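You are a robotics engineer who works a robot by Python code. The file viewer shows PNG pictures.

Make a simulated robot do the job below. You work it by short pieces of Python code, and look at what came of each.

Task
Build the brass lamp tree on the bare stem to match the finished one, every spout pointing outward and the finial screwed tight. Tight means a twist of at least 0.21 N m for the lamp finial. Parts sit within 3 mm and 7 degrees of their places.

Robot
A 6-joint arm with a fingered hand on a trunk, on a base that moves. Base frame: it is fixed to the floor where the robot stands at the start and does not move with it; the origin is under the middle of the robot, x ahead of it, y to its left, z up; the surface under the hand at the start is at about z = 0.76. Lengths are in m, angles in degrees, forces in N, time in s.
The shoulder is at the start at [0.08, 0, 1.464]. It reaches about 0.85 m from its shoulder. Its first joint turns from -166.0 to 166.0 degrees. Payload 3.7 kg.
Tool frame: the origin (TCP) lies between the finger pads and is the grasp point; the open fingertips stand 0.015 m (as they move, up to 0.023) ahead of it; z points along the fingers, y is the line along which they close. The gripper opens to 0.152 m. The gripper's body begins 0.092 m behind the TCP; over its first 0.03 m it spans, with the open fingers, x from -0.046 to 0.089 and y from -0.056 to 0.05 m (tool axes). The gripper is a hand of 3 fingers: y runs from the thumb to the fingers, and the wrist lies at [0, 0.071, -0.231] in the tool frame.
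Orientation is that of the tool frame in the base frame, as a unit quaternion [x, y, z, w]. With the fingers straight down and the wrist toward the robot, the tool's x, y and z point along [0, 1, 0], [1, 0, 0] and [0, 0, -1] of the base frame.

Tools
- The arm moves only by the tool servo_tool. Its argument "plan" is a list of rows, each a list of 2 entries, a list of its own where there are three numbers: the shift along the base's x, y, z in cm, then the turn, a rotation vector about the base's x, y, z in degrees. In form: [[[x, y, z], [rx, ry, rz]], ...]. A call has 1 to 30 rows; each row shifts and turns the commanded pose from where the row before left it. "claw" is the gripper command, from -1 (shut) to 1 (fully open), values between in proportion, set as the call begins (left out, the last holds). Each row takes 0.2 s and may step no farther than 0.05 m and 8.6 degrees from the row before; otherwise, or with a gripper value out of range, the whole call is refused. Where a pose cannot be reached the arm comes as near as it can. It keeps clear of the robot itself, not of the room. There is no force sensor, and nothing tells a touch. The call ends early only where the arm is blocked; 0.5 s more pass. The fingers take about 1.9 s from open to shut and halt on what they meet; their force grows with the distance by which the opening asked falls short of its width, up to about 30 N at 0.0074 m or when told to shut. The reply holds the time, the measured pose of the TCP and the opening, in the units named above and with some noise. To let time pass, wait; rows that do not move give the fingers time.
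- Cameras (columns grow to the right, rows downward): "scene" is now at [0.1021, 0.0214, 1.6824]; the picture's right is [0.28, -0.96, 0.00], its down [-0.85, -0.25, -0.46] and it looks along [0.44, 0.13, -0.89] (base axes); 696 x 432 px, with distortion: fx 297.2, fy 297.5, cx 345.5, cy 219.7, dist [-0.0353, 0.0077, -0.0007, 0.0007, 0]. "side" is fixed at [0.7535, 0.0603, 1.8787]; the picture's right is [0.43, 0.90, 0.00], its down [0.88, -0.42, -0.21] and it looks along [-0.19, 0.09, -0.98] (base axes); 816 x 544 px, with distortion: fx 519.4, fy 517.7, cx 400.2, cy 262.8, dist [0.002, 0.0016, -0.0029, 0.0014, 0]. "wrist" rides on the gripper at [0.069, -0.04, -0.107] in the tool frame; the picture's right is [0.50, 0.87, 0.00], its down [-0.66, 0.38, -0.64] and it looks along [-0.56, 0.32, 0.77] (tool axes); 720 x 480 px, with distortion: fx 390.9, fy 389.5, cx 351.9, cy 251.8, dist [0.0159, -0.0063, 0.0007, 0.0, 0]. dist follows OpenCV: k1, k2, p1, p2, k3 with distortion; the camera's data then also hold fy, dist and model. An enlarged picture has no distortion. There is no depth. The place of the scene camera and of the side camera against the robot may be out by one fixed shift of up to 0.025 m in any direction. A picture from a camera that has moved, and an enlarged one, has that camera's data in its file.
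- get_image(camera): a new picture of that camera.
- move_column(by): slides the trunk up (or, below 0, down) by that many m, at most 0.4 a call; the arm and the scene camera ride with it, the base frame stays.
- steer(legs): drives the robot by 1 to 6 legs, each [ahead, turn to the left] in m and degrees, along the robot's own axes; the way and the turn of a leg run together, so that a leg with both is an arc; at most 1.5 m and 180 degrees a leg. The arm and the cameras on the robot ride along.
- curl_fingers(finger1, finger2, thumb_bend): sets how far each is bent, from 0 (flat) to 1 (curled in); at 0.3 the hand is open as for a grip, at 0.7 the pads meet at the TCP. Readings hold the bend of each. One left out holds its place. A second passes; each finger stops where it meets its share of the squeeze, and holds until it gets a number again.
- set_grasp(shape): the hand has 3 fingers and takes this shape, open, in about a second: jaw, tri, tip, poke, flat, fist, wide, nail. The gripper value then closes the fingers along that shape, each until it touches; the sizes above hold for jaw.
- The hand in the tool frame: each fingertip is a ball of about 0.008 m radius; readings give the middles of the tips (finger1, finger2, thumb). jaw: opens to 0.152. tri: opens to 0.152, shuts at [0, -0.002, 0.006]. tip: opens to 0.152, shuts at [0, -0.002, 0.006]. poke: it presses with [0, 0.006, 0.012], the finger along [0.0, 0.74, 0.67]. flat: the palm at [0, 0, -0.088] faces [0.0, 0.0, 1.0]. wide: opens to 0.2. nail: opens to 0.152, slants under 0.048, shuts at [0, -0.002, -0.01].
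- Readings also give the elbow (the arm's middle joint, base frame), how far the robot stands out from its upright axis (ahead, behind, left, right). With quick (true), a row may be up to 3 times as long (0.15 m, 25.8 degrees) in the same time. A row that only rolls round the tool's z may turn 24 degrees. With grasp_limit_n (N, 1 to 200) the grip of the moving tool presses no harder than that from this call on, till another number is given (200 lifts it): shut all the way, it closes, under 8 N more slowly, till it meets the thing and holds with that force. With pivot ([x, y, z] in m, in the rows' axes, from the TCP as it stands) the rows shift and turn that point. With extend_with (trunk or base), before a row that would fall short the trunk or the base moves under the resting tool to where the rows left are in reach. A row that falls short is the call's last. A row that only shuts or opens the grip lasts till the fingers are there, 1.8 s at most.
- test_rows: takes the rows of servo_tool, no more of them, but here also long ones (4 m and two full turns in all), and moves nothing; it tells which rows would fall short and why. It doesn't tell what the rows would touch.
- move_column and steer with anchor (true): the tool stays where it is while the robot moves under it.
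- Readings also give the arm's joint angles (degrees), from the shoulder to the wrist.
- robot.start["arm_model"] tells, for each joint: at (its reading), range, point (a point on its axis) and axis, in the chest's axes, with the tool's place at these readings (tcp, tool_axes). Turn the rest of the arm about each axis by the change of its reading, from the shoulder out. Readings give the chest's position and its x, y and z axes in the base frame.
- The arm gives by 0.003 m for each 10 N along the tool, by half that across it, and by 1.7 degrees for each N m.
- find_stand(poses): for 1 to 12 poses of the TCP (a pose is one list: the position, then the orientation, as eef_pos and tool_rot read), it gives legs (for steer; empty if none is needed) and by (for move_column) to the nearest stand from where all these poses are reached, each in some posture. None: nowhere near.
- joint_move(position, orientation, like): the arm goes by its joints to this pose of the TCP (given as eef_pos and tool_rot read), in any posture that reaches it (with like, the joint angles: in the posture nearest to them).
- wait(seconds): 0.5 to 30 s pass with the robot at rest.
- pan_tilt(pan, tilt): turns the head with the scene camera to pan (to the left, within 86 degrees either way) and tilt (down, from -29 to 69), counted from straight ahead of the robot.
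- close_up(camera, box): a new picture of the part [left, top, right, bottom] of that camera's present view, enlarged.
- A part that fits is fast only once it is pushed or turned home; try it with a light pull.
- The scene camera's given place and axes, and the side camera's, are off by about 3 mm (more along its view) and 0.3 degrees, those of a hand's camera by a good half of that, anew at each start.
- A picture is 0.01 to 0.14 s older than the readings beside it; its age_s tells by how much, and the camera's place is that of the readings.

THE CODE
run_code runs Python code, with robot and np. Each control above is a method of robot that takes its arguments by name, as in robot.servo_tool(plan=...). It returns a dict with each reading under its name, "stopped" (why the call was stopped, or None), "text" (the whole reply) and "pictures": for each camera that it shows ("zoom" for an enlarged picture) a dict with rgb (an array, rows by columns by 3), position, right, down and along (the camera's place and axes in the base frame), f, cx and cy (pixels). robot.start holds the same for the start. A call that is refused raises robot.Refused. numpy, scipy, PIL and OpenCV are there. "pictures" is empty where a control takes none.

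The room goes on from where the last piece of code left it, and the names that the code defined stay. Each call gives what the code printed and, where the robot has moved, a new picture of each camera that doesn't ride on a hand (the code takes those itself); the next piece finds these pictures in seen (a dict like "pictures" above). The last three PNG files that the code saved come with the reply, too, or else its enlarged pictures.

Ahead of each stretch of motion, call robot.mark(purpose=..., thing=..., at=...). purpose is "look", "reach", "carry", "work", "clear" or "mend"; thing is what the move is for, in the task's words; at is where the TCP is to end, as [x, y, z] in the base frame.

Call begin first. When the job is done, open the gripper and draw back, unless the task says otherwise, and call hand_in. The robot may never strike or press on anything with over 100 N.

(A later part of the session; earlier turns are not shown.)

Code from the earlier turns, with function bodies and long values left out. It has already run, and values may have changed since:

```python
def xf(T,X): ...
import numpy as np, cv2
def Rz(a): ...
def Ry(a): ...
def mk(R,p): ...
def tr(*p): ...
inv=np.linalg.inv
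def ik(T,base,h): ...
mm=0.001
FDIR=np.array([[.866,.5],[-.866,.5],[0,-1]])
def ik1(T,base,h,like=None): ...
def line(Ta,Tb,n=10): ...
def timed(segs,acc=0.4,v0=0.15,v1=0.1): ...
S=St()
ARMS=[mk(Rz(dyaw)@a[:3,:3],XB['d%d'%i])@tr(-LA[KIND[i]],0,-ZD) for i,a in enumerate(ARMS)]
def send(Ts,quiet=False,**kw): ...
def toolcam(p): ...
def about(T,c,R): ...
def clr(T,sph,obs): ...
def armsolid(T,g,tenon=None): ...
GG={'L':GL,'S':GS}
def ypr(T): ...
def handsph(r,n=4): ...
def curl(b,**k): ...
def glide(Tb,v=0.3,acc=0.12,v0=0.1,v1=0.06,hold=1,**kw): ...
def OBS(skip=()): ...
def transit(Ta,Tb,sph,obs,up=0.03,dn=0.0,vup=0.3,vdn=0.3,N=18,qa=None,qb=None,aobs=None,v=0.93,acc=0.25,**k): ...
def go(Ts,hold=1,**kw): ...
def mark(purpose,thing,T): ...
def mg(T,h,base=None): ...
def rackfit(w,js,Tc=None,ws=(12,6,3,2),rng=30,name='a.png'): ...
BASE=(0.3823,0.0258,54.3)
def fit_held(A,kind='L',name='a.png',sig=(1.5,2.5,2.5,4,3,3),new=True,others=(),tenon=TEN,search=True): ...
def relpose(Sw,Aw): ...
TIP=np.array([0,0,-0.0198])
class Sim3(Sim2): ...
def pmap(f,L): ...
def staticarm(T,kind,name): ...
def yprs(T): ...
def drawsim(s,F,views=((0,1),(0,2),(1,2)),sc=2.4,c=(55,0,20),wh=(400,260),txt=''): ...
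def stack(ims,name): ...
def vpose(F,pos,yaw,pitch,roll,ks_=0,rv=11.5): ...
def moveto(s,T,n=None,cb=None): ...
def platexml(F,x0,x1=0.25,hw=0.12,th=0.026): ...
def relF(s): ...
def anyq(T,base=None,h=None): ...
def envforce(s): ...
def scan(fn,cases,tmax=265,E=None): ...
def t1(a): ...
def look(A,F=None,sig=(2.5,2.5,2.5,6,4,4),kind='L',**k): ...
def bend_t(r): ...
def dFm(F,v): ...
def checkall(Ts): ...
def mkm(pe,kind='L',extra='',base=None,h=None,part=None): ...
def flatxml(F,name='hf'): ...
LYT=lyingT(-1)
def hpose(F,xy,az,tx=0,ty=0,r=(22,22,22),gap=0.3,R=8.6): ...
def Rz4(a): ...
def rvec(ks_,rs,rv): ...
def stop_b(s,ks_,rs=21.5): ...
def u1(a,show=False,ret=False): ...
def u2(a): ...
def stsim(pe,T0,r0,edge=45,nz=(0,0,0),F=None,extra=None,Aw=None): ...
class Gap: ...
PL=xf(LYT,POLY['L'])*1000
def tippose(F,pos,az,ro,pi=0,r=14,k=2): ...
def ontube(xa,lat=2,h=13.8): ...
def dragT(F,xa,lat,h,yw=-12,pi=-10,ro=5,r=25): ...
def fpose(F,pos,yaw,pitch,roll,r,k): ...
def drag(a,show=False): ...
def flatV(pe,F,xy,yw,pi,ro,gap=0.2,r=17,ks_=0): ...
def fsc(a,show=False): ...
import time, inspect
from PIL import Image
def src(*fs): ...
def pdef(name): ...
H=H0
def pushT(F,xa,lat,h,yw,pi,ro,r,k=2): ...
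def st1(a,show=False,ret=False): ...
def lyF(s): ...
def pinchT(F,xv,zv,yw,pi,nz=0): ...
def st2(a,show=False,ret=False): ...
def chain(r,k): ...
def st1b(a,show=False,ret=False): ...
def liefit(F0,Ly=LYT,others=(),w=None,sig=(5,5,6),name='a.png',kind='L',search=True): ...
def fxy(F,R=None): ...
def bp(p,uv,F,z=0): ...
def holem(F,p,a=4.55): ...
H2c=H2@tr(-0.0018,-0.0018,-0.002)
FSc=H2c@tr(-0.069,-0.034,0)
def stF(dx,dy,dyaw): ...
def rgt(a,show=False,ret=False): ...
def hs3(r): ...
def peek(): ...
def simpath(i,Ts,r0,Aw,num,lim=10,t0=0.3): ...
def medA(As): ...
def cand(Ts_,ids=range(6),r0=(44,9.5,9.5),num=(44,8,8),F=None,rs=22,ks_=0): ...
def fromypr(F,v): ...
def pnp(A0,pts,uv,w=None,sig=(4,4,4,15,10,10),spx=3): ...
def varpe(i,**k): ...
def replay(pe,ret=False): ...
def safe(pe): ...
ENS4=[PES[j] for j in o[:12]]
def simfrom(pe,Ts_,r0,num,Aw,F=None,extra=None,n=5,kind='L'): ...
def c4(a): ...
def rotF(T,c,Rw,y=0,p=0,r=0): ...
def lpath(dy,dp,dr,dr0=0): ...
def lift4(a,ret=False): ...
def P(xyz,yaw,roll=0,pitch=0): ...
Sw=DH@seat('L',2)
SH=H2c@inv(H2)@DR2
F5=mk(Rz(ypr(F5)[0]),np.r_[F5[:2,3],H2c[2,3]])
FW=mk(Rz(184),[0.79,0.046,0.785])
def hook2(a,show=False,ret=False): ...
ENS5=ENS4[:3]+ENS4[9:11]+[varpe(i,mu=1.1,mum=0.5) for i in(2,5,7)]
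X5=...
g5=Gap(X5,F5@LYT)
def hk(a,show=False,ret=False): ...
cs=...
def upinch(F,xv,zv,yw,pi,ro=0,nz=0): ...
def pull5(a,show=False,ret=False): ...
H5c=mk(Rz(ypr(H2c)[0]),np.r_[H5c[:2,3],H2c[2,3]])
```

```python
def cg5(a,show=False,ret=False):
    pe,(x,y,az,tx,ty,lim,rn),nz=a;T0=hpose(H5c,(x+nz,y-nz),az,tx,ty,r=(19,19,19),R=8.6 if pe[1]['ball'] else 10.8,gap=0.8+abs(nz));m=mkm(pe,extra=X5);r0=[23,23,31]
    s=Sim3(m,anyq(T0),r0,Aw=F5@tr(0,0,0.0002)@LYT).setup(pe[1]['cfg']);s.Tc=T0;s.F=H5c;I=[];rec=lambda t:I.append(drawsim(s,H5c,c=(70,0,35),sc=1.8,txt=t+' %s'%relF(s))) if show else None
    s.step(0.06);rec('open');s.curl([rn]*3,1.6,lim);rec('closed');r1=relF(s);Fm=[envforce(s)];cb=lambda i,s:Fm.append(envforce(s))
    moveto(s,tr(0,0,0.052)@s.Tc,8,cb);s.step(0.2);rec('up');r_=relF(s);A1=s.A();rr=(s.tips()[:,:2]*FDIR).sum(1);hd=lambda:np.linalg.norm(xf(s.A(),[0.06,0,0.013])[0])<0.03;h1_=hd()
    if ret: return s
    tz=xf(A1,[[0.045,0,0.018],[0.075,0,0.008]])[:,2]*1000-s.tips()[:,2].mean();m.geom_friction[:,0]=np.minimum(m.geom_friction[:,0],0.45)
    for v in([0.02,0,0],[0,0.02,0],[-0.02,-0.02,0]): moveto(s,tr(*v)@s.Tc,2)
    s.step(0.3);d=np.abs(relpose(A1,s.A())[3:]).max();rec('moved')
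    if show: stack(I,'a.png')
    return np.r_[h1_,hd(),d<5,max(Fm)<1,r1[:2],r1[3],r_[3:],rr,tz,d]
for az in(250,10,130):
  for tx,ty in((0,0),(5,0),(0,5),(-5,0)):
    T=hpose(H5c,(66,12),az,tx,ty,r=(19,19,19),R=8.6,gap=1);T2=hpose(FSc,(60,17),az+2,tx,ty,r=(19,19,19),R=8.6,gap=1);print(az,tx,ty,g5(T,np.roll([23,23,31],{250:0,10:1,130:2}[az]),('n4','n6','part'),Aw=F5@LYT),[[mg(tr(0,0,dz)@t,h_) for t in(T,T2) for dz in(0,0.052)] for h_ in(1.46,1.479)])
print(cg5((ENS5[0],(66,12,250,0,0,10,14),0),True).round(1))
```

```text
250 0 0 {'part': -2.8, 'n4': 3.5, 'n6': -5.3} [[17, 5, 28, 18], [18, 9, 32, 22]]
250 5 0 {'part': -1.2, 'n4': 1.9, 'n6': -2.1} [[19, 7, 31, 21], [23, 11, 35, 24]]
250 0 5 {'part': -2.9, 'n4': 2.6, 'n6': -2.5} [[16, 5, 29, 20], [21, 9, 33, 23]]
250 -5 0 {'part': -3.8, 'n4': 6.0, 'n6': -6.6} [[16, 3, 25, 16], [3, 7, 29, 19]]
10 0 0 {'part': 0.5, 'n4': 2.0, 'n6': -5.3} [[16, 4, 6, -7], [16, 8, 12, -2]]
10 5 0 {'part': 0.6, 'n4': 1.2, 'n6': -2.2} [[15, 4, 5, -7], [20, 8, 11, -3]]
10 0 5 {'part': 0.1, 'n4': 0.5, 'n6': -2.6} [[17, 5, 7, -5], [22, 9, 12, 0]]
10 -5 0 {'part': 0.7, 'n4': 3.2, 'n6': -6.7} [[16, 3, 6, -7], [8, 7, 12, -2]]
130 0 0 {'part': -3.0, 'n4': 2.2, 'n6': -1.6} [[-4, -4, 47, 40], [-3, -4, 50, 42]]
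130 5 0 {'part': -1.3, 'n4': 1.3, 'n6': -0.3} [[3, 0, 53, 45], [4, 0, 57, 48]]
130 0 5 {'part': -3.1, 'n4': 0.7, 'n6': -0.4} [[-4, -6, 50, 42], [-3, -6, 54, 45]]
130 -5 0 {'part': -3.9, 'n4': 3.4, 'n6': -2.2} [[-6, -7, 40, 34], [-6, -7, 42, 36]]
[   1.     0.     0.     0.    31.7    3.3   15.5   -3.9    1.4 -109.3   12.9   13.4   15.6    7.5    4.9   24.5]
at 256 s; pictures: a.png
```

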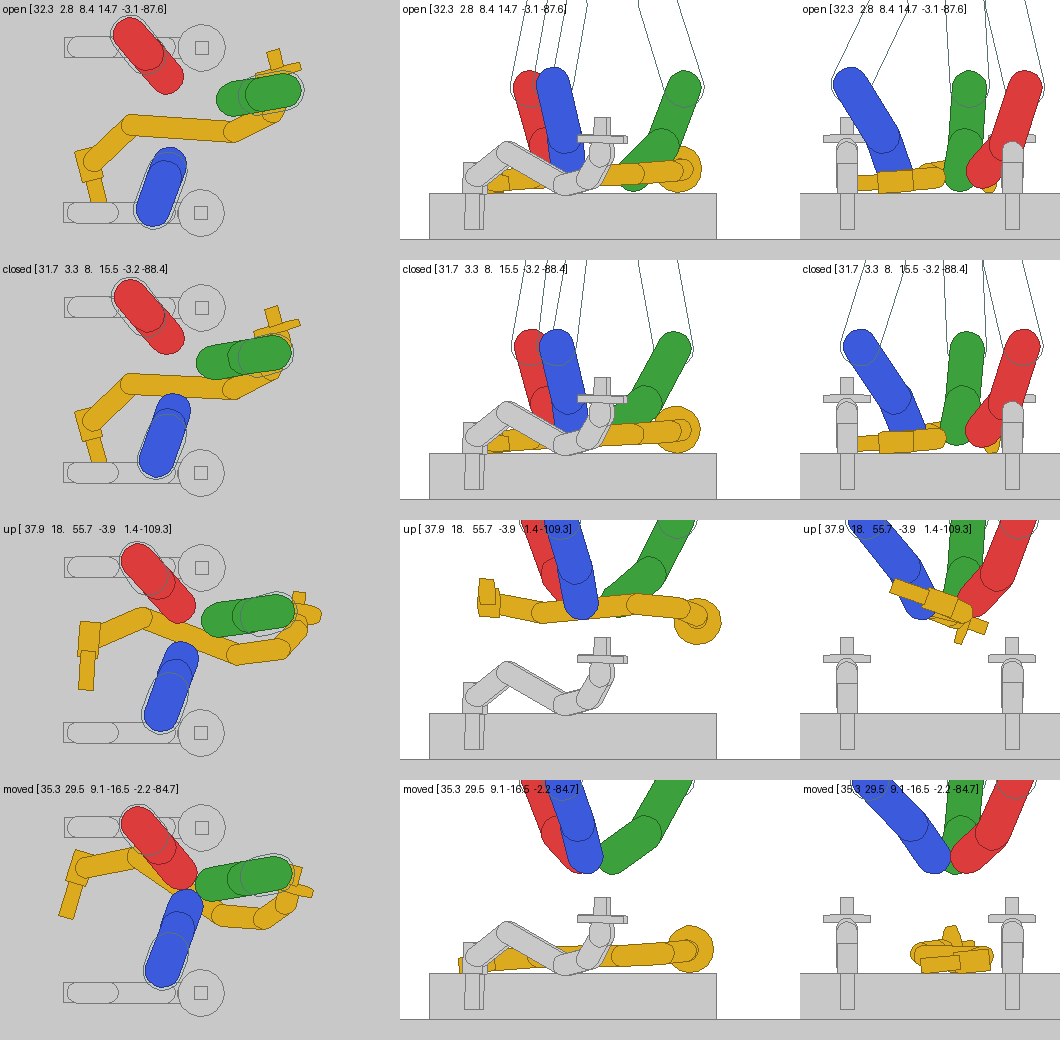

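```python
def upinch(F,xv,zv,yw,pi,ro=0,nz=0,ks_=1): return vpose(F,[xv+nz,np.interp(xv,PL[:,0],PL[:,1])+nz,zv],yw,pi,ro,ks_)
def turn5(a,show=False,ret=False):
    pe,(xv,yw,pi,rs,dyaw,dx,dy),nz=a;T0=upinch(F5,xv,11.0,yw,pi,0,nz);m=mkm(pe,extra=X5);r0=[21,rs,21]
    s=Sim3(m,anyq(T0),r0,Aw=F5@tr(0,0,0.0002)@LYT).setup(pe[1]['cfg']);s.Tc=T0;s.F=H5c;I=[];rec=lambda t:I.append(drawsim(s,H5c,c=(80,0,25),sc=1.8,txt=t+' %s'%relF(s))) if show else None
    s.curl(r0,0.06,10);rec('open');Fm=[0];cb=lambda i,s:Fm.append(envforce(s));c=xf(F5,[xv*mm,0.008,0])[0]
    T1=dFm(H5c,[dx,dy,0])@about(T0,c,Rz(dyaw));moveto(s,T1,8,cb);s.step(0.1);rec('yaw');moveto(s,tr(0,0,0.02)@about(T1,c,Rz(5)),4,cb);rec('up');r=relF(s);X=inv(H5c)@s.bT('part')
    if show: stack(I,'a.png')
    if ret: return s
    return np.r_[1,max(Fm)<1,abs(r[5]+84.6)<2,xf(X,TIP)[0,1]>-0.033,r,xf(X,[TIP,[0.115,0,0.031]])[:,:2].ravel()*1000,max(Fm)]
for xv,yw,pi in((86,5,2),(88,8,2),(88,8,5),(90,12,2)): T=upinch(F5,xv,11,yw,pi);print(xv,yw,pi,g5(T,[21,40,21],('n4','n6','part'),Aw=F5@LYT),[mg(t,H) for t in(T,about(T,T[:3,3],Rz(-30)))],ik1(T,BASE,H,S.q).round(0))
print(turn5((ENS5[0],(87,6,2,40,-30,0,-6),0),True).round(1))
scan(turn5,[(87,6,2,40,-30,0,-6),(87,6,2,40,-36,0,-8),(87,6,2,48,-30,2,-8)],E=ENS5)
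```

```text
86 5 2 {'part': 2.2, 'n4': 13.8, 'n6': 3.9} [51, 32] [  89.   -2.   82.  -38.  -63. -105.]
88 8 2 {'part': 1.4, 'n4': 12.7, 'n6': 3.6} [53, 34] [  90.   -3.   83.  -37.  -61. -108.]
88 8 5 {'part': 0.9, 'n4': 13.9, 'n6': 4.3} [56, 36] [  92.   -4.   84.  -34.  -59. -110.]
90 12 2 {'part': 1.1, 'n4': 11.2, 'n6': 2.8} [56, 36] [  91.   -4.   83.  -35.  -58. -113.]
[  1.    1.    1.    1.   38.8  18.7   9.1  -5.7  -2.2 -84.7   6.1 -21.4 125.3  17.5   0. ]
(87, 6, 2, 40, -30, 0, -6) ok [8, 8, 8, 8] med [38.6, 18.8, 9.1, -5.6, -2.2, -84.7, 5.7, -21.3, 125.0, 17.9, 0.0]
(87, 6, 2, 40, -36, 0, -8) ok [8, 8, 8, 8] med [41.2, 22.2, 9.1, -12.0, -2.2, -84.7, 4.4, -14.1, 127.0, 12.1, 0.0]
(87, 6, 2, 48, -30, 2, -8) ok [8, 8, 8, 8] med [39.6, 15.6, 9.1, -4.3, -2.2, -84.7, 7.9, -25.3, 126.0, 16.6, 0.0]
at 256 s; pictures: a.png
```

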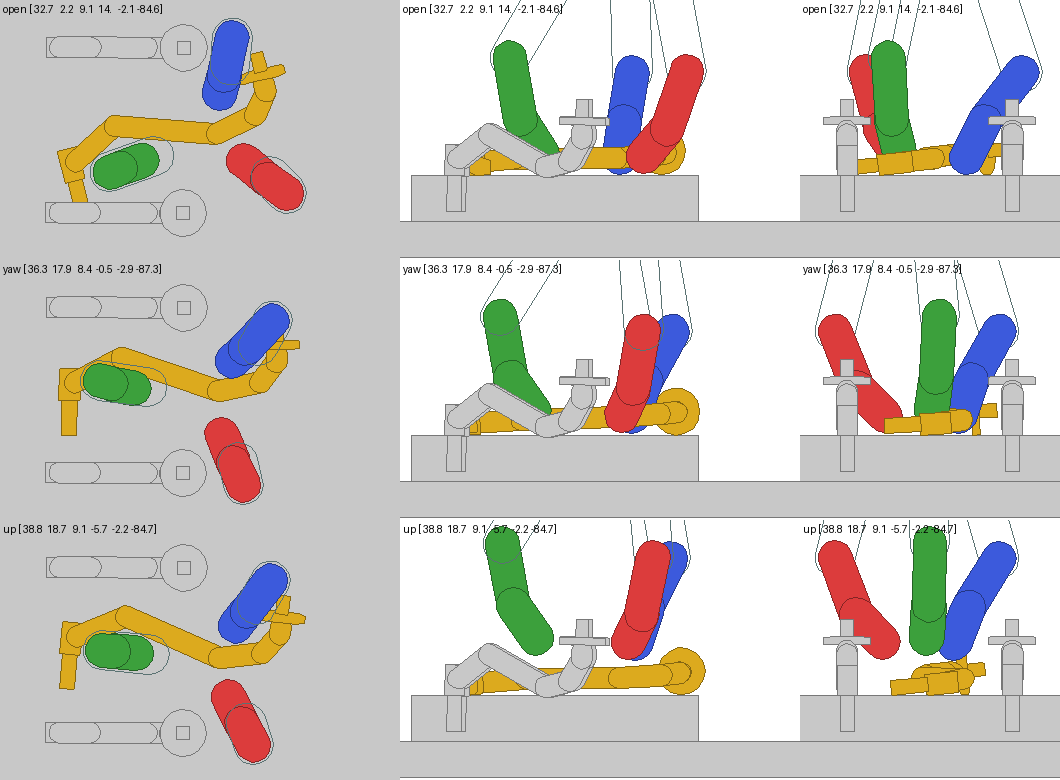

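```python
ENS6=ENS5+[varpe(i,mu=1.0,mum=0.45) for i in(0,3,8,10)]
def nk(a,show=False,ret=False):
    i,v,nz=a;pe=ENS6[i] if isinstance(i,(int,np.integer)) else i;x,y,az,tx,ty,lim,rn=v;lim=np.clip(lim,6,30);rn=np.clip(rn,8,15);rg_=np.random.default_rng(int(abs(nz*1e4))+7)
    n=rg_.normal(0,0.7,2)*(nz!=0);gp=0.4+1.6*rg_.random()*(nz!=0)
    T0=hpose(FW,(x+n[0],y+n[1]),az,tx,ty,r=(16,16,16),R=8.6 if pe[1]['ball'] else 10.8,gap=gp-(0 if pe[1]['ball'] else 0.3));m=mkm(pe,extra=flatxml(FW))
    s=Sim3(m,anyq(T0),[21,21,21],Aw=FW@tr(0,0,0.0002)@LYT).setup(pe[1]['cfg']);s.Tc=T0;s.F=FW;I=[];rec=lambda t:I.append(drawsim(s,FW,c=(70,10,max(35,(s.Tc[2,3]-FW[2,3])*1000-25)),sc=1.7,txt=t+' %s'%relF(s))) if show else None
    s.step(0.06);r0=relF(s);pen=np.abs(r0-[28.6,23.5,9.2,0,-2.2,-84.6]).sum();s.curl([rn]*3,1.2,lim);rec('closed')
    moveto(s,tr(0,0,0.06)@T0,7);s.step(0.2);rec('up');hd=lambda:np.linalg.norm(xf(s.A(),[0.1,0,0.015])[0])<0.045;h1_=hd();r_=relF(s);rr=(s.tips()[:,:2]*FDIR).sum(1);A0=s.A();h2_=h3_=False;d=90
    if ret: return s
    if h1_:
        moveto(s,tr(0,0,0.09)@s.Tc,5);m.geom_friction[:,0]=np.minimum(m.geom_friction[:,0],0.55)
        for u in([0.02,0,0],[-0.02,0.02,0]): moveto(s,tr(*u)@s.Tc,2)
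        h2_=hd();d=np.abs(relpose(A0,s.A())[3:]).max();rec('0.55')
        if h2_:
            m.geom_friction[:,0]=0.15;s.step(0.3)
            for u in([0.02,0,0],[-0.02,-0.02,0]): moveto(s,tr(*u)@s.Tc,2)
            s.step(0.2);h3_=hd();rec('slippery')
    if show: stack(I,'a.png')
    c=20*(not h1_)+10*(not h2_)+6*(not h3_)+min(4,(r_[4]/10)**2)+min(4,((r_[5]+88)/20)**2)+min(3,d/10)+min(5,pen/2)
    return np.r_[c,h1_,h2_,h3_,r_[3:],rr,d,pen]
def cem2(fn,v,sd,ne,tmax=250,n=16,nid=4,seed=0):
    rg=np.random.default_rng(seed);t0=time.time();log=[]
    while True:
        t1_=time.time();V=v+sd*rg.normal(size=(n,len(v)));sub=rg.choice(ne,nid,replace=False);nz=rg.uniform(0.1,1,nid)
        def f(x):
            try: return np.mean([fn((int(i),x,z))[0] for i,z in zip(sub,nz)])
            except Exception: return 60.
        c=np.array(pmap(f,list(V)));o=np.argsort(c)[:n//4];w=np.log(n//4+0.5)-np.log(np.arange(1,n//4+1));w/=w.sum();v1=w@V[o];sd=np.sqrt(0.75*sd**2+0.25*(w@(V[o]-v)**2));v=v1;log+=list(zip(c,V))
        print('best %.1f med %.1f'%(c[o[0]],np.median(c)),v.round(1).tolist())
        if time.time()-t0+time.time()-t1_>tmax: break
    return v,sd,log
v,sd,lg=cem2(nk,np.array([98,10,107,0,0,12,11.]),np.array([5,2,12,5,5,4,2.]),12,tmax=255,n=20)
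```

```text
best 3.1 med 12.1 [101.7, 10.5, 118.9, 0.5, -4.4, 11.9, 10.1]
best 4.6 med 14.7 [102.7, 10.1, 117.2, -2.6, -4.1, 15.2, 9.7]
best 4.0 med 8.9 [104.1, 8.0, 124.0, -4.1, -0.2, 16.0, 9.3]
best 1.3 med 5.3 [102.2, 8.2, 126.5, -0.9, -2.3, 14.1, 10.7]
best 3.1 med 7.6 [104.0, 8.9, 129.6, -1.3, -3.9, 14.4, 10.4]
best 0.7 med 5.5 [105.8, 8.6, 127.7, -1.2, -4.8, 15.7, 10.1]
best 2.2 med 5.1 [106.5, 7.3, 122.4, -5.0, -6.5, 17.8, 10.6]
at 256 s; pictures: none, as the robot has not moved
```

```python
def evalv(fn,v,ne=12,seeds=(0.31,0.77)):
    r=np.array(pmap(fn,[(i,np.array(v,float),z+i*0.013) for i in range(ne) for z in seeds]));return r
for v_ in[(105.5,8.3,126,-2,-5,16,10.3),(106.5,7.3,122.4,-5,-6.5,17.8,10.6),(104,9,127,0,0,15,10),(104,8.5,127,-2,-4,14,11.5),(104,8.5,127,3,-4,14,11)]:
    r=evalv(nk,v_);print(v_,'c %.1f'%r[:,0].mean(),r[:,1:4].sum(0),np.median(r[:,4:],0).round(1),'roll',np.percentile(r[:,6],[10,90]).round(0),'pitch',np.percentile(r[:,5],[10,90]).round(0))
print(nk((3,(105.5,8.3,126,-2,-5,16,10.3),0),True).round(1))
F5b=H5c@tr(0.009,-0.004,0)@Rz4(-3)
for k in range(3): print(k,[[mg(tr(0,0,dz)@hpose(F,(105,8.4),126+120*k,-2,-5,r=(16,16,16)),h_) for F,dz in((F5b,0),(F5b,0.06),(FSc,0.06),(FSc,0))] for h_ in(1.46,1.479)])
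```

```text
(105.5, 8.3, 126, -2, -5, 16, 10.3) c 3.5 [24. 24. 14.] [  0.9  -5.3 -87.1  10.4  11.1  13.8   2.2   0.3] roll [-105.  -82.] pitch [-9. -2.]
(106.5, 7.3, 122.4, -5, -6.5, 17.8, 10.6) c 3.3 [24. 24. 15.] [ -1.4  -4.  -87.2  10.8  11.9  13.2   2.1   0.8] roll [-94. -83.] pitch [-8. -2.]
(104, 9, 127, 0, 0, 15, 10) c 6.0 [24. 24. 23.] [   9.9  -14.8 -110.6   10.9   10.6   12.6   13.6    0.3] roll [-150.  -91.] pitch [-26.  -5.]
(104, 8.5, 127, -2, -4, 14, 11.5) c 3.3 [24. 24. 17.] [  3.2  -5.9 -86.9  11.8  12.3  13.4   3.4   0.3] roll [-101.  -82.] pitch [-9. -2.]
(104, 8.5, 127, 3, -4, 14, 11) c 3.7 [24. 24. 17.] [  5.8  -7.  -90.2  12.5  11.8  13.4   4.9   0.3] roll [-100.  -82.] pitch [-12.  -3.]
[  3.1   1.    1.    1.  -11.5  -1.5 -90.1  10.4  10.5  12.9  49.6   0.2]
0 [[2, 0, 42, 49], [3, 0, 44, 52]]
1 [[13, 0, 15, 25], [18, 4, 18, 29]]
2 [[9, -3, -15, 0], [14, 0, -10, 5]]
at 256 s; pictures: a.png
```

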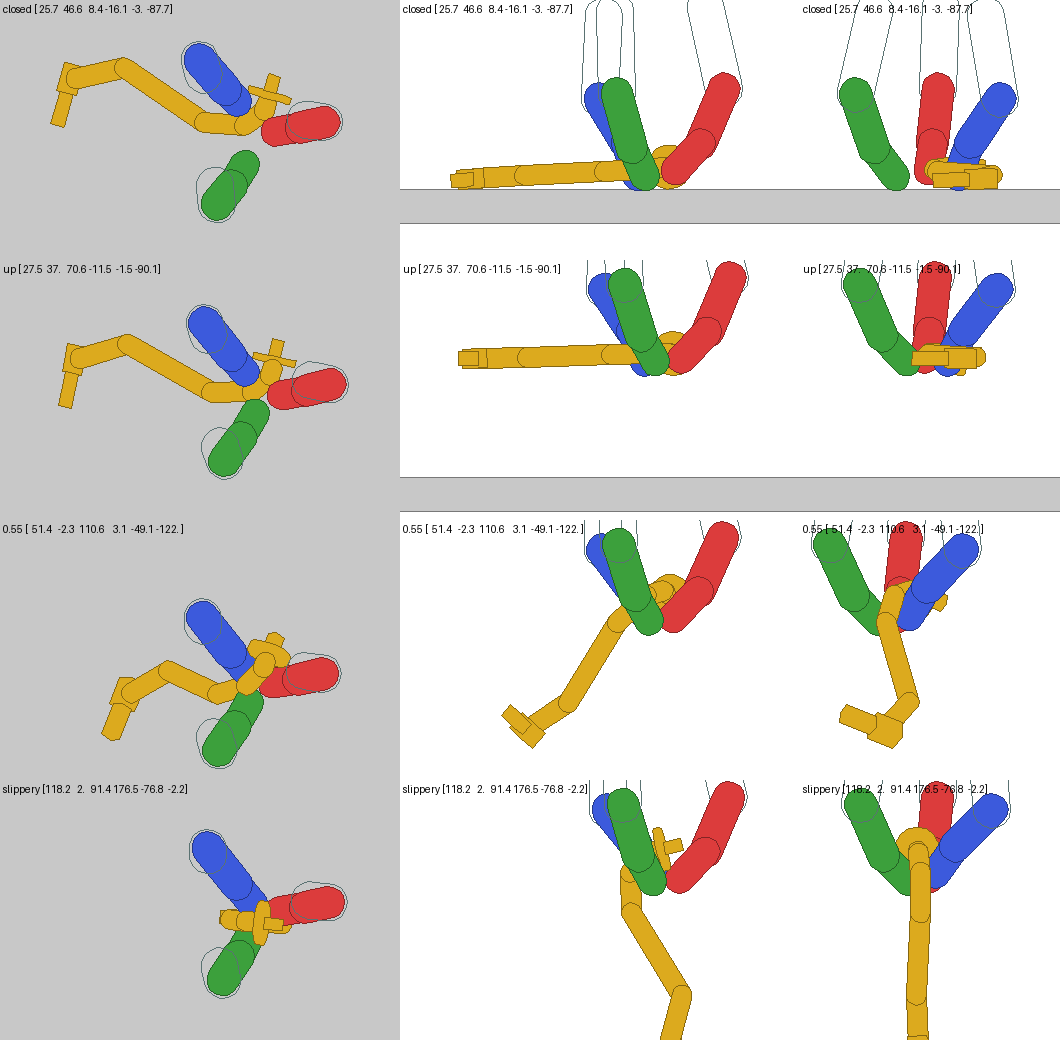

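```python
NK=(104,8.5,127,-2,-3.5)
print(robot.start['arm_model'] if 0 else [j['range'] for j in robot.start['arm_model']['joints']] if 'joints' in robot.start['arm_model'] else robot.start['arm_model'].keys())
for yw in(0,-6,-12):
    F=H5c@tr(0.098,-0.006,0)@Rz4(yw)@tr(-0.089,-0.007,0)
    for k in(0,1):
        T=hpose(F,NK[:2],NK[2]+120*k,*NK[3:],r=(16,16,16));print(yw,k,fxy(F,H5c),[[q.round(0).tolist() for q in ik(tr(0,0,dz)@T,BASE,H)[0] if q[4]<0] for dz in(0,0.06)],[mg(tr(0,0,dz)@T,H) for dz in(0,0.06)],g5(T,[21,21,21],('n4','n6','part'),Aw=F@LYT))
```

```text
dict_keys(['at', 'range', 'point', 'axis', 'slides', 'tcp', 'tool_axes'])
0 0 [  9. -13.   0.  -0.] [[[101.0, -8.0, 87.0, -3.0, -43.0, -177.0]], [[101.0, -10.0, 102.0, -3.0, -57.0, -178.0]]] [-4, -5] {'part': 0.3, 'n4': 1.8, 'n6': -0.3}
0 1 [  9. -13.   0.  -0.] [[[112.0, 13.0, 62.0, 29.0, -103.0, 52.0]], [[112.0, 9.0, 80.0, 32.0, -116.0, 60.0]]] [11, 0] {'part': 0.5, 'n4': 4.4, 'n6': -2.9}
-6 0 [ 8.8 -3.7  0.  -6. ] [[[100.0, -8.0, 87.0, -10.0, -44.0, -166.0]], [[100.0, -10.0, 102.0, -8.0, -57.0, -169.0]]] [5, 3] {'part': 0.3, 'n4': -1.8, 'n6': 2.0}
-6 1 [ 8.8 -3.7  0.  -6. ] [[[113.0, 11.0, 64.0, 31.0, -101.0, 57.0]], [[113.0, 8.0, 82.0, 34.0, -113.0, 65.0]]] [13, 1] {'part': 0.5, 'n4': 1.4, 'n6': -0.8}
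-12 0 [  9.5   5.7   0.  -12. ] [[[98.0, -7.0, 87.0, -16.0, -46.0, -156.0]], [[98.0, -9.0, 102.0, -13.0, -59.0, -160.0]]] [16, 11] {'part': 0.3, 'n4': -5.1, 'n6': 4.5}
-12 1 [  9.5   5.7   0.  -12. ] [[[114.0, 10.0, 66.0, 34.0, -99.0, 61.0]], [[114.0, 7.0, 83.0, 36.0, -111.0, 70.0]]] [16, 4] {'part': 0.5, 'n4': -1.1, 'n6': 2.2}
at 256 s; pictures: none, as the robot has not moved
```

```python
def F5at(ux,uy,yw): return H5c@tr(ux*mm,uy*mm,0)@Rz4(yw)@tr(-0.089,-0.007,0)
res=[]
for uy in(-8,-5,-2,1):
  for yw in(-2,-6,-10):
    for nk_ in((104,8.5,127,-2,-3.5),(102.5,8.5,120,-2,-2.5),(104,8.5,127,0,0),(102.5,8.5,120,0,0)):
        F=F5at(104,uy,yw);T=hpose(F,nk_[:2],*nk_[2:],r=(16,16,16),gap=1);g=g5(T,[20.5]*3,('n4','n6','part'),Aw=F@LYT);m_=min(mg(T,H),mg(tr(0,0,0.06)@T,H))
        X=xf(inv(H5c)@F,[[0,-0.02,0],[0.0287,0.0235,0]])*1000;res.append((min(g['n4'],g['n6'],m_/2),uy,yw,nk_,g,m_,X[:,1].round(0).tolist()))
res.sort(key=lambda a:-a[0]);[print(r) for r in res[:10]]
for v_ in[(102.5,8.5,120,-2,-2.5,14,11.5),(102.5,8.5,120,0,0,14,11.5),(104,8.5,127,0,0,14,11.5)]:
    r=evalv(nk,v_);print(v_,'c %.1f'%r[:,0].mean(),r[:,1:4].sum(0),np.median(r[:,4:],0).round(1),'roll',np.percentile(r[:,6],[10,90]).round(0),'pitch',np.percentile(r[:,5],[10,90]).round(0))
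```

```text
(3.5, -2, -10, (104, 8.5, 127, 0, 0), {'part': 0.2, 'n4': 3.5, 'n6': 10.2}, 7, [-13.0, 25.0])
(3.0, -2, -10, (104, 8.5, 127, -2, -3.5), {'part': -0.1, 'n4': 3.0, 'n6': 7.4}, 7, [-13.0, 25.0])
(3.0, 1, -10, (104, 8.5, 127, -2, -3.5), {'part': -0.1, 'n4': 4.0, 'n6': 6.8}, 6, [-10.0, 28.0])
(3.0, 1, -10, (104, 8.5, 127, 0, 0), {'part': 0.2, 'n4': 4.4, 'n6': 9.4}, 6, [-10.0, 28.0])
(2.9, -5, -10, (104, 8.5, 127, 0, 0), {'part': 0.2, 'n4': 2.9, 'n6': 11.1}, 7, [-16.0, 22.0])
(2.6, -8, -10, (104, 8.5, 127, 0, 0), {'part': 0.2, 'n4': 2.6, 'n6': 12.3}, 8, [-19.0, 19.0])
(2.6, 1, -6, (102.5, 8.5, 120, -2, -2.5), {'part': 0.5, 'n4': 2.6, 'n6': 7.5}, 10, [-17.0, 24.0])
(2.5, -2, -2, (102.5, 8.5, 120, -2, -2.5), {'part': 0.5, 'n4': 2.9, 'n6': 5.8}, 5, [-26.0, 17.0])
(2.5, -2, -2, (102.5, 8.5, 120, 0, 0), {'part': 0.7, 'n4': 3.2, 'n6': 7.9}, 5, [-26.0, 17.0])
(2.5, 1, -2, (102.5, 8.5, 120, 0, 0), {'part': 0.7, 'n4': 4.3, 'n6': 7.1}, 5, [-23.0, 20.0])
(102.5, 8.5, 120, -2, -2.5, 14, 11.5) c 3.8 [24. 24. 18.] [  1.3  -6.8 -92.1  11.7  12.1  13.3   4.5   0.3] roll [-100.  -86.] pitch [-15.  -4.]
(102.5, 8.5, 120, 0, 0, 14, 11.5) c 6.3 [24. 24. 23.] [   4.6  -16.8 -110.4   12.1   12.1   13.5   19.8    0.3] roll [-154.  -93.] pitch [-27.  -6.]
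(104, 8.5, 127, 0, 0, 14, 11.5) c 5.9 [24. 24. 23.] [  10.7  -17.1 -107.4   11.1   12.    13.7   12.8    0.3] roll [-154.  -91.] pitch [-25.  -6.]
at 256 s; pictures: none, as the robot has not moved
```

```python
TU=upinch(F5,87,11.0,6,2);Th=tr(0,0,0.036)@TU;qb=ik1(Th,BASE,H,np.array([89,-2,82,-38,-63,-105.]));print(qb.round(0))
Ts=transit(S.cmd,Th,handsph(0.026),OBS(),up=xf(mk(Sw[:3,:3],[0,0,0]),[0.012,0.0,0.012])[0],dn=0.015,clear=0.03,mg=10,qb=qb);print(len(Ts));print([(T[:3,3]*1000).round(0).tolist() for T in Ts[::3]]);print(S.Q[::3].round(0));t=checkall(Ts)
print([g5(tr(0,0,dz*mm)@TU,[21,40,21],('n4','n6','part'),Aw=F5@LYT) for dz in(36,28,20,12,6,0)])
```

```text
[  89.   -4.   92.  -35.  -69. -111.]
rows 31 margin 22 q4min 92 q2min -10 maxdq 12 tilt 56 zmax 0.990 {'stem': '-5@5', 'stud': '-0@5', 'a6d': '13@31', 'a6p': '13@31', 'L2t1': '19@0'}
32
[[505.0, 438.0, 918.0], [492.0, 453.0, 937.0], [611.0, 459.0, 976.0], [720.0, 402.0, 988.0], [772.0, 321.0, 975.0], [799.0, 236.0, 967.0], [809.0, 143.0, 966.0], [801.0, 44.0, 959.0], [763.0, -49.0, 928.0], [676.0, -118.0, 883.0], [650.0, -132.0, 851.0]]
[[ -41.    7.   93.   -8.  -85.  128.]
 [ -38.    8.   97.   -1.  -88.  125.]
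 [ -15.   10.  104.   11.  -90.  112.]
 [   2.    5.  110.   13.  -92.   81.]
 [  12.   -1.  111.    4.  -93.   52.]
 [  22.   -6.  112.   -9.  -93.   24.]
 [  34.   -9.  114.  -22.  -93.   -4.]
 [  49.   -9.  114.  -34.  -91.  -34.]
 [  66.   -6.  109.  -39.  -88.  -66.]
 [  83.   -5.  102.  -38.  -80.  -97.]
 [  89.   -4.   94.  -35.  -71. -112.]]
test: every row is in reach
[{'part': 20.3, 'n4': 19.8, 'n6': 15.0}, {'part': 14.2, 'n4': 16.2, 'n6': 11.1}, {'part': 8.8, 'n4': 14.8, 'n6': 8.7}, {'part': 4.9, 'n4': 15.0, 'n6': 6.7}, {'part': 3.1, 'n4': 15.7, 'n6': 5.4}, {'part': 1.6, 'n4': 13.6, 'n6': 4.0}]
at 256 s; pictures: scene, side
```

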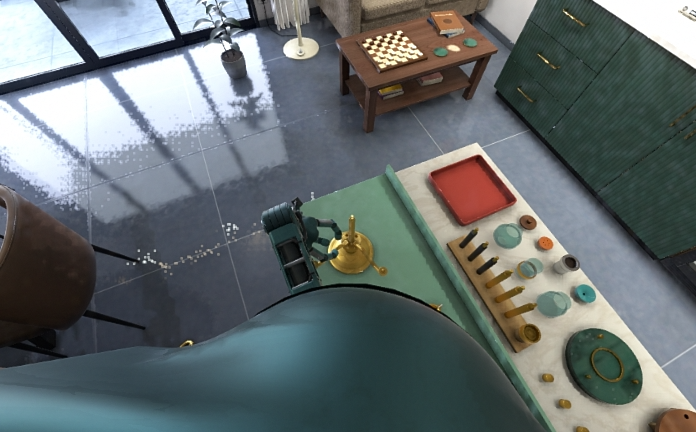

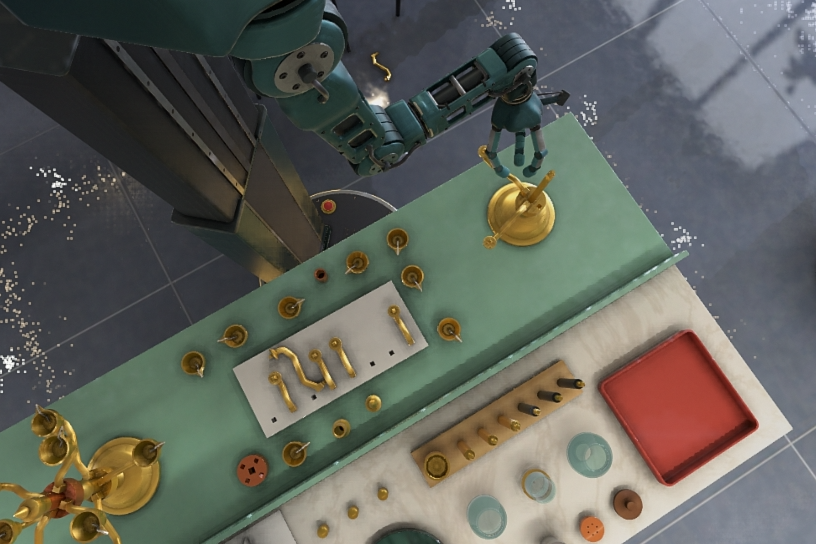

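```python
def dense(Ts,n=4): return [Ts[0]]+[t for a,b in zip(Ts[:-1],Ts[1:]) for t in line(a,b,n)[1:]]
def minclr(Ts,sph,obs=None,n=4):
    obs=obs or OBS();c=[clr(T,sph,obs) for T in dense(Ts,n)];j=int(np.argmin([x[0] for x in c]));return float(c[j][0]),c[j][1],j/n
Ts=transit(S.cmd,Th,handsph(0.026),OBS(),up=np.array([0.012,-0.085,0.035]),vup=0.6,dn=0.015,clear=0.03,mg=10,qb=qb);print(len(Ts));print([(T[:3,3]*1000).round(0).tolist() for T in Ts[::3]]);print(S.Q[::3].round(0));t=checkall(Ts);print(minclr(Ts,handsph(0.026)))
```

```text
rows 25 margin 10 q4min 92 q2min -14 maxdq 18 tilt 40 zmax 0.955 {'a6d': '13@25', 'a6p': '13@25', 'L2t1': '14@1', 'stem': '18@0', 'L2t0': '18@1'}
26
[[505.0, 438.0, 918.0], [514.0, 376.0, 944.0], [549.0, 312.0, 948.0], [644.0, 223.0, 905.0], [698.0, 102.0, 876.0], [690.0, -25.0, 878.0], [667.0, -97.0, 881.0], [653.0, -127.0, 869.0], [650.0, -132.0, 851.0]]
[[ -41.    7.   93.   -8.  -85.  128.]
 [ -40.   -3.  110.   -8.  -92.  126.]
 [ -28.  -11.  120.    0. -102.  104.]
 [   4.  -14.  114.    1. -105.   62.]
 [  39.  -14.  108.  -10. -105.   13.]
 [  69.  -12.  107.  -26. -100.  -39.]
 [  83.   -8.  105.  -34.  -90.  -75.]
 [  89.   -6.  100.  -36.  -79. -100.]
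 [  89.   -4.   94.  -35.  -71. -112.]]
test: every row is in reach
(13.1, 'a6d', 25.0)
at 256 s; pictures: scene, side
```

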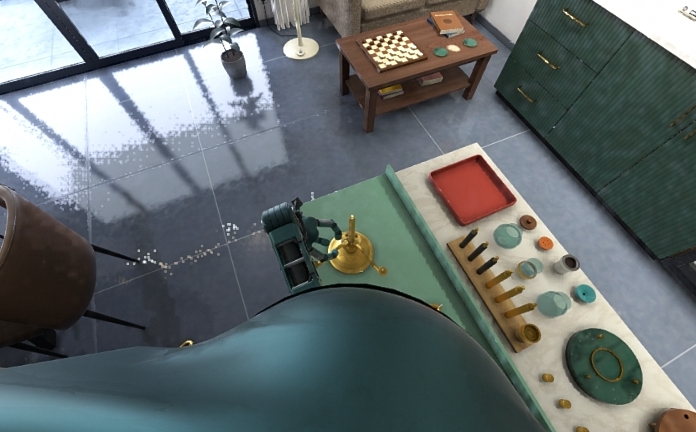

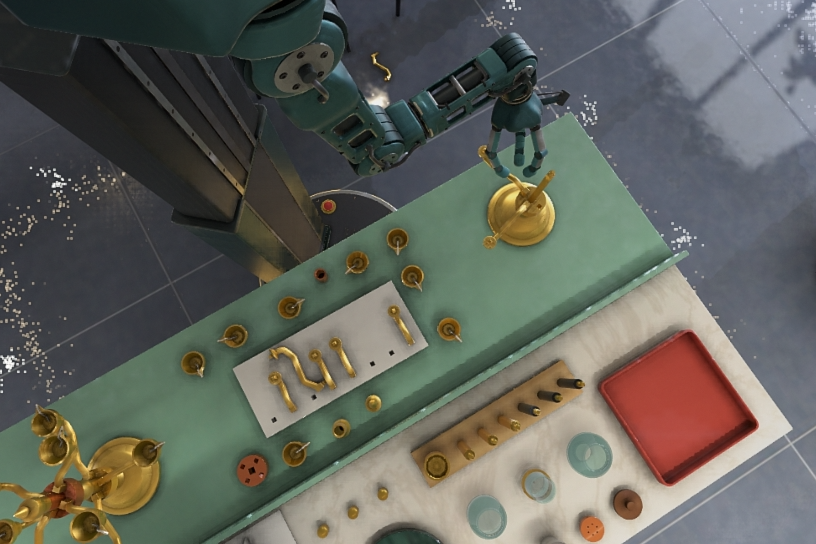

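```python
mark('mend','long arm',TU)
go(Ts,hold=1,grasp_limit_n=14)
curl([bend_t(21),bend_t(40),bend_t(21)])
w=robot.get_image(camera='wrist')['pictures']['wrist'];Image.fromarray(w['rgb']).save('w.png')
D=rackfit(w,[4,6],name='b.png');Ti=inv(S.cmd)
A=fit_held(Ti@F5@LYT,sig=(2.5,2.5,2.5,2,2,2),others=[armsolid(Ti@D@ARMS[j],GG['S']) for j in(4,6)]);print(fxy(S.cmd@A@inv(LYT),H5c),ypr(inv(H5c)@S.cmd@A@inv(LYT)),S.sd.round(2))
```

```text
t=261.5 stop: None pos [0.6503, -0.1316, 0.8401] q [89.4, -4.3, 92.2, -35.2, -69.2, -111.1] h 1.4596 w 0.0264 bend [0.63, 0.61, 0.61] r [22.5, 25.6, 25.2] z [4.7, 5.9, 6.1]
   meas-cmd mm [0.1 0.1 0.1] deg [ 0.01  0.06 -0.08]
t=262.4 stop: None pos [0.6503, -0.1316, 0.8403] q [89.4, -4.3, 92.3, -35.2, -69.2, -111.0] h 1.4596 w 0.022 bend [0.63, 0.54, 0.63] r [21.8, 38.7, 21.6] z [6.3, 6.4, 6.4]
[[0.0187, 0.0112, 0.0063], [-0.0342, 0.0181, 0.0064], [-0.0001, -0.0216, 0.0064]]
  fit ['215/242 med 0.46']
map shift at arm [ 0.5   0.56 -1.44] [0.12 0.01 0.19] [0.1  0.06 0.11 0.07 0.08 0.04]
  fit ['90/103 med 0.31', '192/248 med 0.23']
tube (y,z) at x=-15,0,15: [1.23, 47.63] [-0.2, 47.3] [-1.63, 46.97] hump x -46.6 tenon end [-55.25  55.1   55.25]
[ 17.  -28.8  -1.1  13.8] [13.8  0.2  0.7] [0.09 0.09 0.04 0.13 0.02 0.12]
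at 262 s; pictures: scene, side, w.png, b.png, a.png
```

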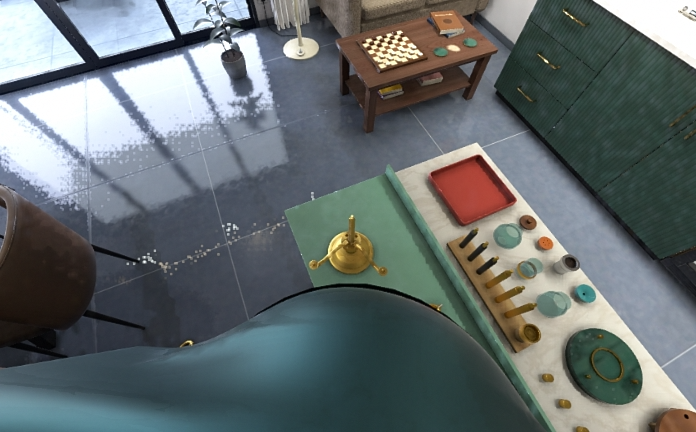

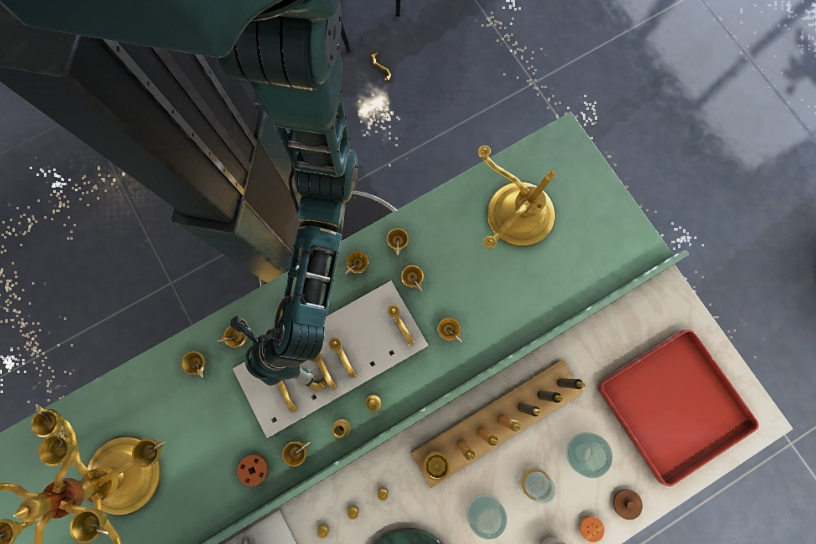

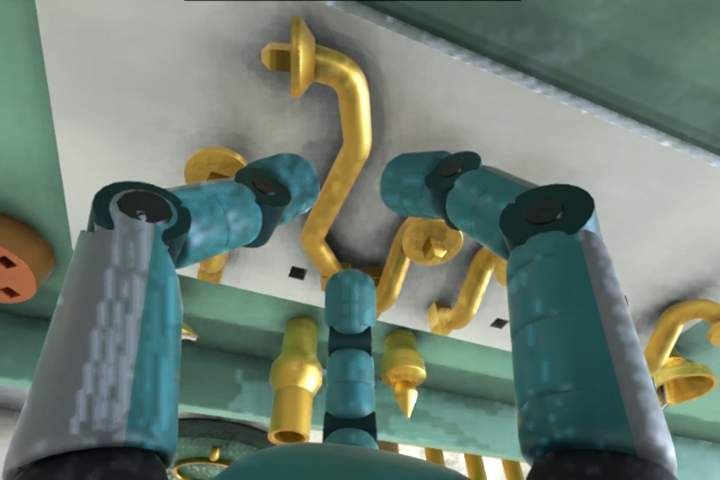

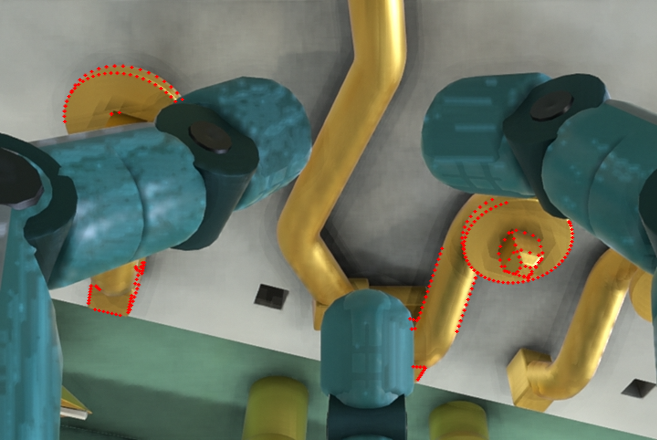

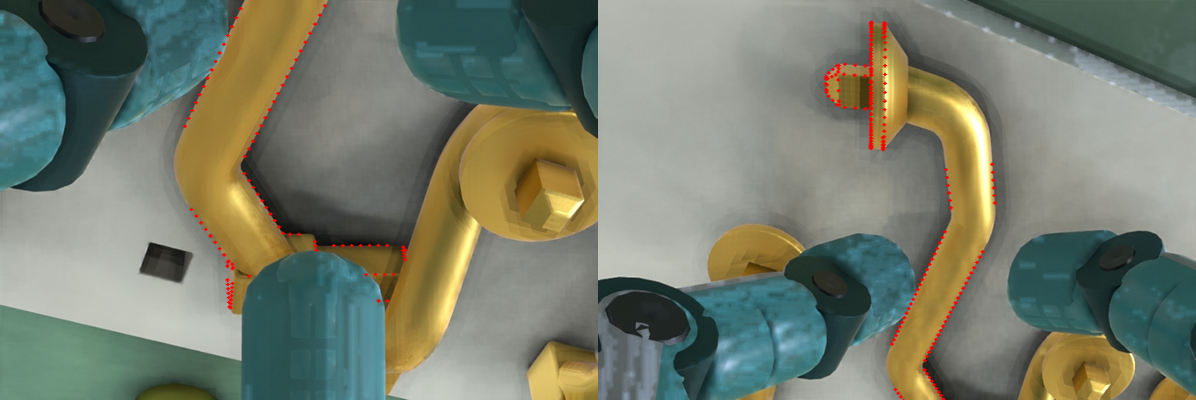

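```python
X=S.cmd@A@inv(LYT);F5=mk(Rz(ypr(X)[0]),X[:3,3]);SH5=tr(*(xf(D,ARMS[5][:3,3]+[-0.05,0,0])[0]-ARMS[5][:3,3]-[-0.05,0,0]));H5d=mk(Rz(ypr(H2c)[0]),np.r_[(SH5@ARMS[5])[:2,3],F5[2,3]]);print(fxy(F5,H5d),(SH5@ARMS[5])[2,3],F5[2,3])
wt=toolcam(S.w);print(bp(wt,[(400,32),(560,104),(715,168)],H5d).round(1))
H5c=H5d;X5=platexml(H5d@tr(0,-0.068,0),-0.024,0.135,0.19).replace('conaffinity="3"','conaffinity="11"')+''.join(staticarm(tr(0,0,F5[2,3]-(SH5@ARMS[5])[2,3])@SH5@ARMS[j],'S','n%d'%j) for j in(3,4,6,0));g5=Gap(X5,F5@LYT)
def Upt(r): return np.r_[np.array(r[:2])+Rz(r[3])[:2,:2]@[60.4,-16.5],r[3]].round(1)
for c in[(87,6,2,40,-29,1,-4),(87,6,2,40,-27,2,-3)]:
    R_=np.array(pmap(turn5,[(pe,c,0) for pe in ENS5]));print(c,R_[:,:4].sum(0),[Upt(r[4:10]).tolist() for r in R_[::2]])
r=robot.close_up(camera='wrist',box=[330,0,630,200]);Image.fromarray(r['pictures']['zoom']['rgb']).save('z.png')
```

```text
[ 14.  -28.1   0.   13.8] 0.782782200304554 0.7837755289881582
[[ 135.9   -3.6    0. ]
 [ 134.1  -76.6    0. ]
 [ 133.9 -163.7    0. ]]
(87, 6, 2, 40, -29, 1, -4) [8. 8. 8. 8.] [[101.6, -2.2, -4.6], [101.5, -2.3, -4.7], [100.5, -2.2, -4.1], [100.5, -1.7, -3.2]]
(87, 6, 2, 40, -27, 2, -3) [8. 8. 8. 8.] [[102.6, -0.7, -2.5], [102.6, -0.7, -2.4], [101.4, -0.6, -1.7], [101.6, -0.5, -1.2]]
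at 262 s; pictures: z.png
```

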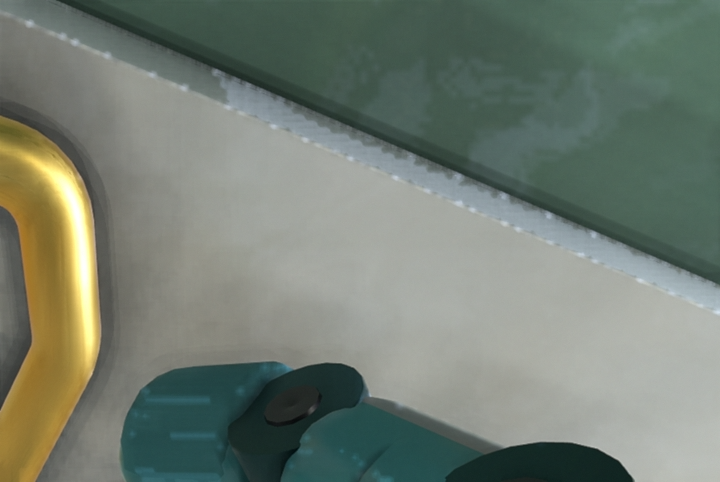

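```python
TU=upinch(F5,87,11.0,6,2);mark('mend','long arm',TU)
Tq=tr(0,0,0.02)@TU
send(timed([(line(S.cmd,Tq,4),0.25),(line(Tq,TU),0.14)],acc=0.08,v0=0.08,v1=0.04)+[TU]);print((xf(inv(F5)@S.cmd,S.tips)*1000).round(1))
oth=lambda:[armsolid(inv(S.cmd)@SH5@ARMS[j],GG['S']) for j in(4,6)]
A=look(inv(S.cmd)@F5@LYT,H5d,sig=(1.5,1.5,1.5,2,2,2),others=oth());X=S.cmd@A@inv(LYT);print(fxy(X,H5d))
if np.abs(fxy(X,F5)).max()<4:
    c=xf(F5,[0.087,0.008,0])[0];T1=dFm(H5d,[0.5,-4,0])@about(TU,c,Rz(-29));glide(T1,v=0.35,acc=0.1,v0=0.1,v1=0.08,hold=1);print(S.tips.round(4).tolist())
    A=look(inv(S.cmd)@F5at(100,-2,-1)@LYT,H5d,sig=(2.5,2.5,1.5,3,2,4),others=oth());r_=yprs(inv(H5d)@S.cmd@A);print(Upt(r_))
```

```text
t=264.1 stop: None pos [0.6441, -0.1312, 0.8022] q [90.0, -3.7, 83.0, -37.4, -61.9, -106.0] h 1.4596 w 0.022 bend [0.63, 0.53, 0.63] r [21.8, 40.4, 21.6] z [6.3, 6.6, 6.4]
   meas-cmd mm [ 0.4 -0.6 -0.7] deg [-0.22 -0.04  0.12]
[[ 92.9 -12.3  12.5]
 [ 40.3   1.   14. ]
 [ 89.1  25.3  12.4]]
  fit ['84/89 med 0.54', '150/176 med 0.46']
tube (y,z) at x=-15,0,15: [0.88, 9.22] [-0.54, 8.87] [-1.97, 8.53] hump x -53.8 tenon end [-62.38  55.37  17.33]
in F [ 36.9   1.4  10.7  13.5  -1.7 -83.1] tip [ 19.2 -47.2   4.7] sd [0.1 0.1 0.  0.2 0.  0.1]
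[ 14.5 -28.    1.1  13.5]
t=267.2 stop: None pos [0.644, -0.1309, 0.8027] q [87.6, 1.7, 77.1, -39.6, -81.2, -80.1] h 1.4596 w 0.0205 bend [0.63, 0.54, 0.65] r [22.0, 39.5, 20.1] z [6.4, 5.8, 7.0]
   meas-cmd mm [-0.3 -1.1 -0.2] deg [-0.22 -0.04 -0.08]
[[0.019, 0.011, 0.0064], [-0.0341, 0.02, 0.0058], [0.0001, -0.0201, 0.007]]
  fit ['84/93 med 0.25', '133/165 med 0.45']
tube (y,z) at x=-15,0,15: [1.52, 9.84] [-2.39, 9.43] [-6.3, 9.01] hump x -51.6 tenon end [-51.93  62.7   17.17]
in F [ 43.   19.8  10.1  -6.3  -1.6 -83.9] tip [  9.9 -20.    4.7] sd [0.1 0.1 0.  0.2 0.  0.1]
[101.2  -3.2  -6.3]
at 267 s; pictures: scene, side, a.png
```

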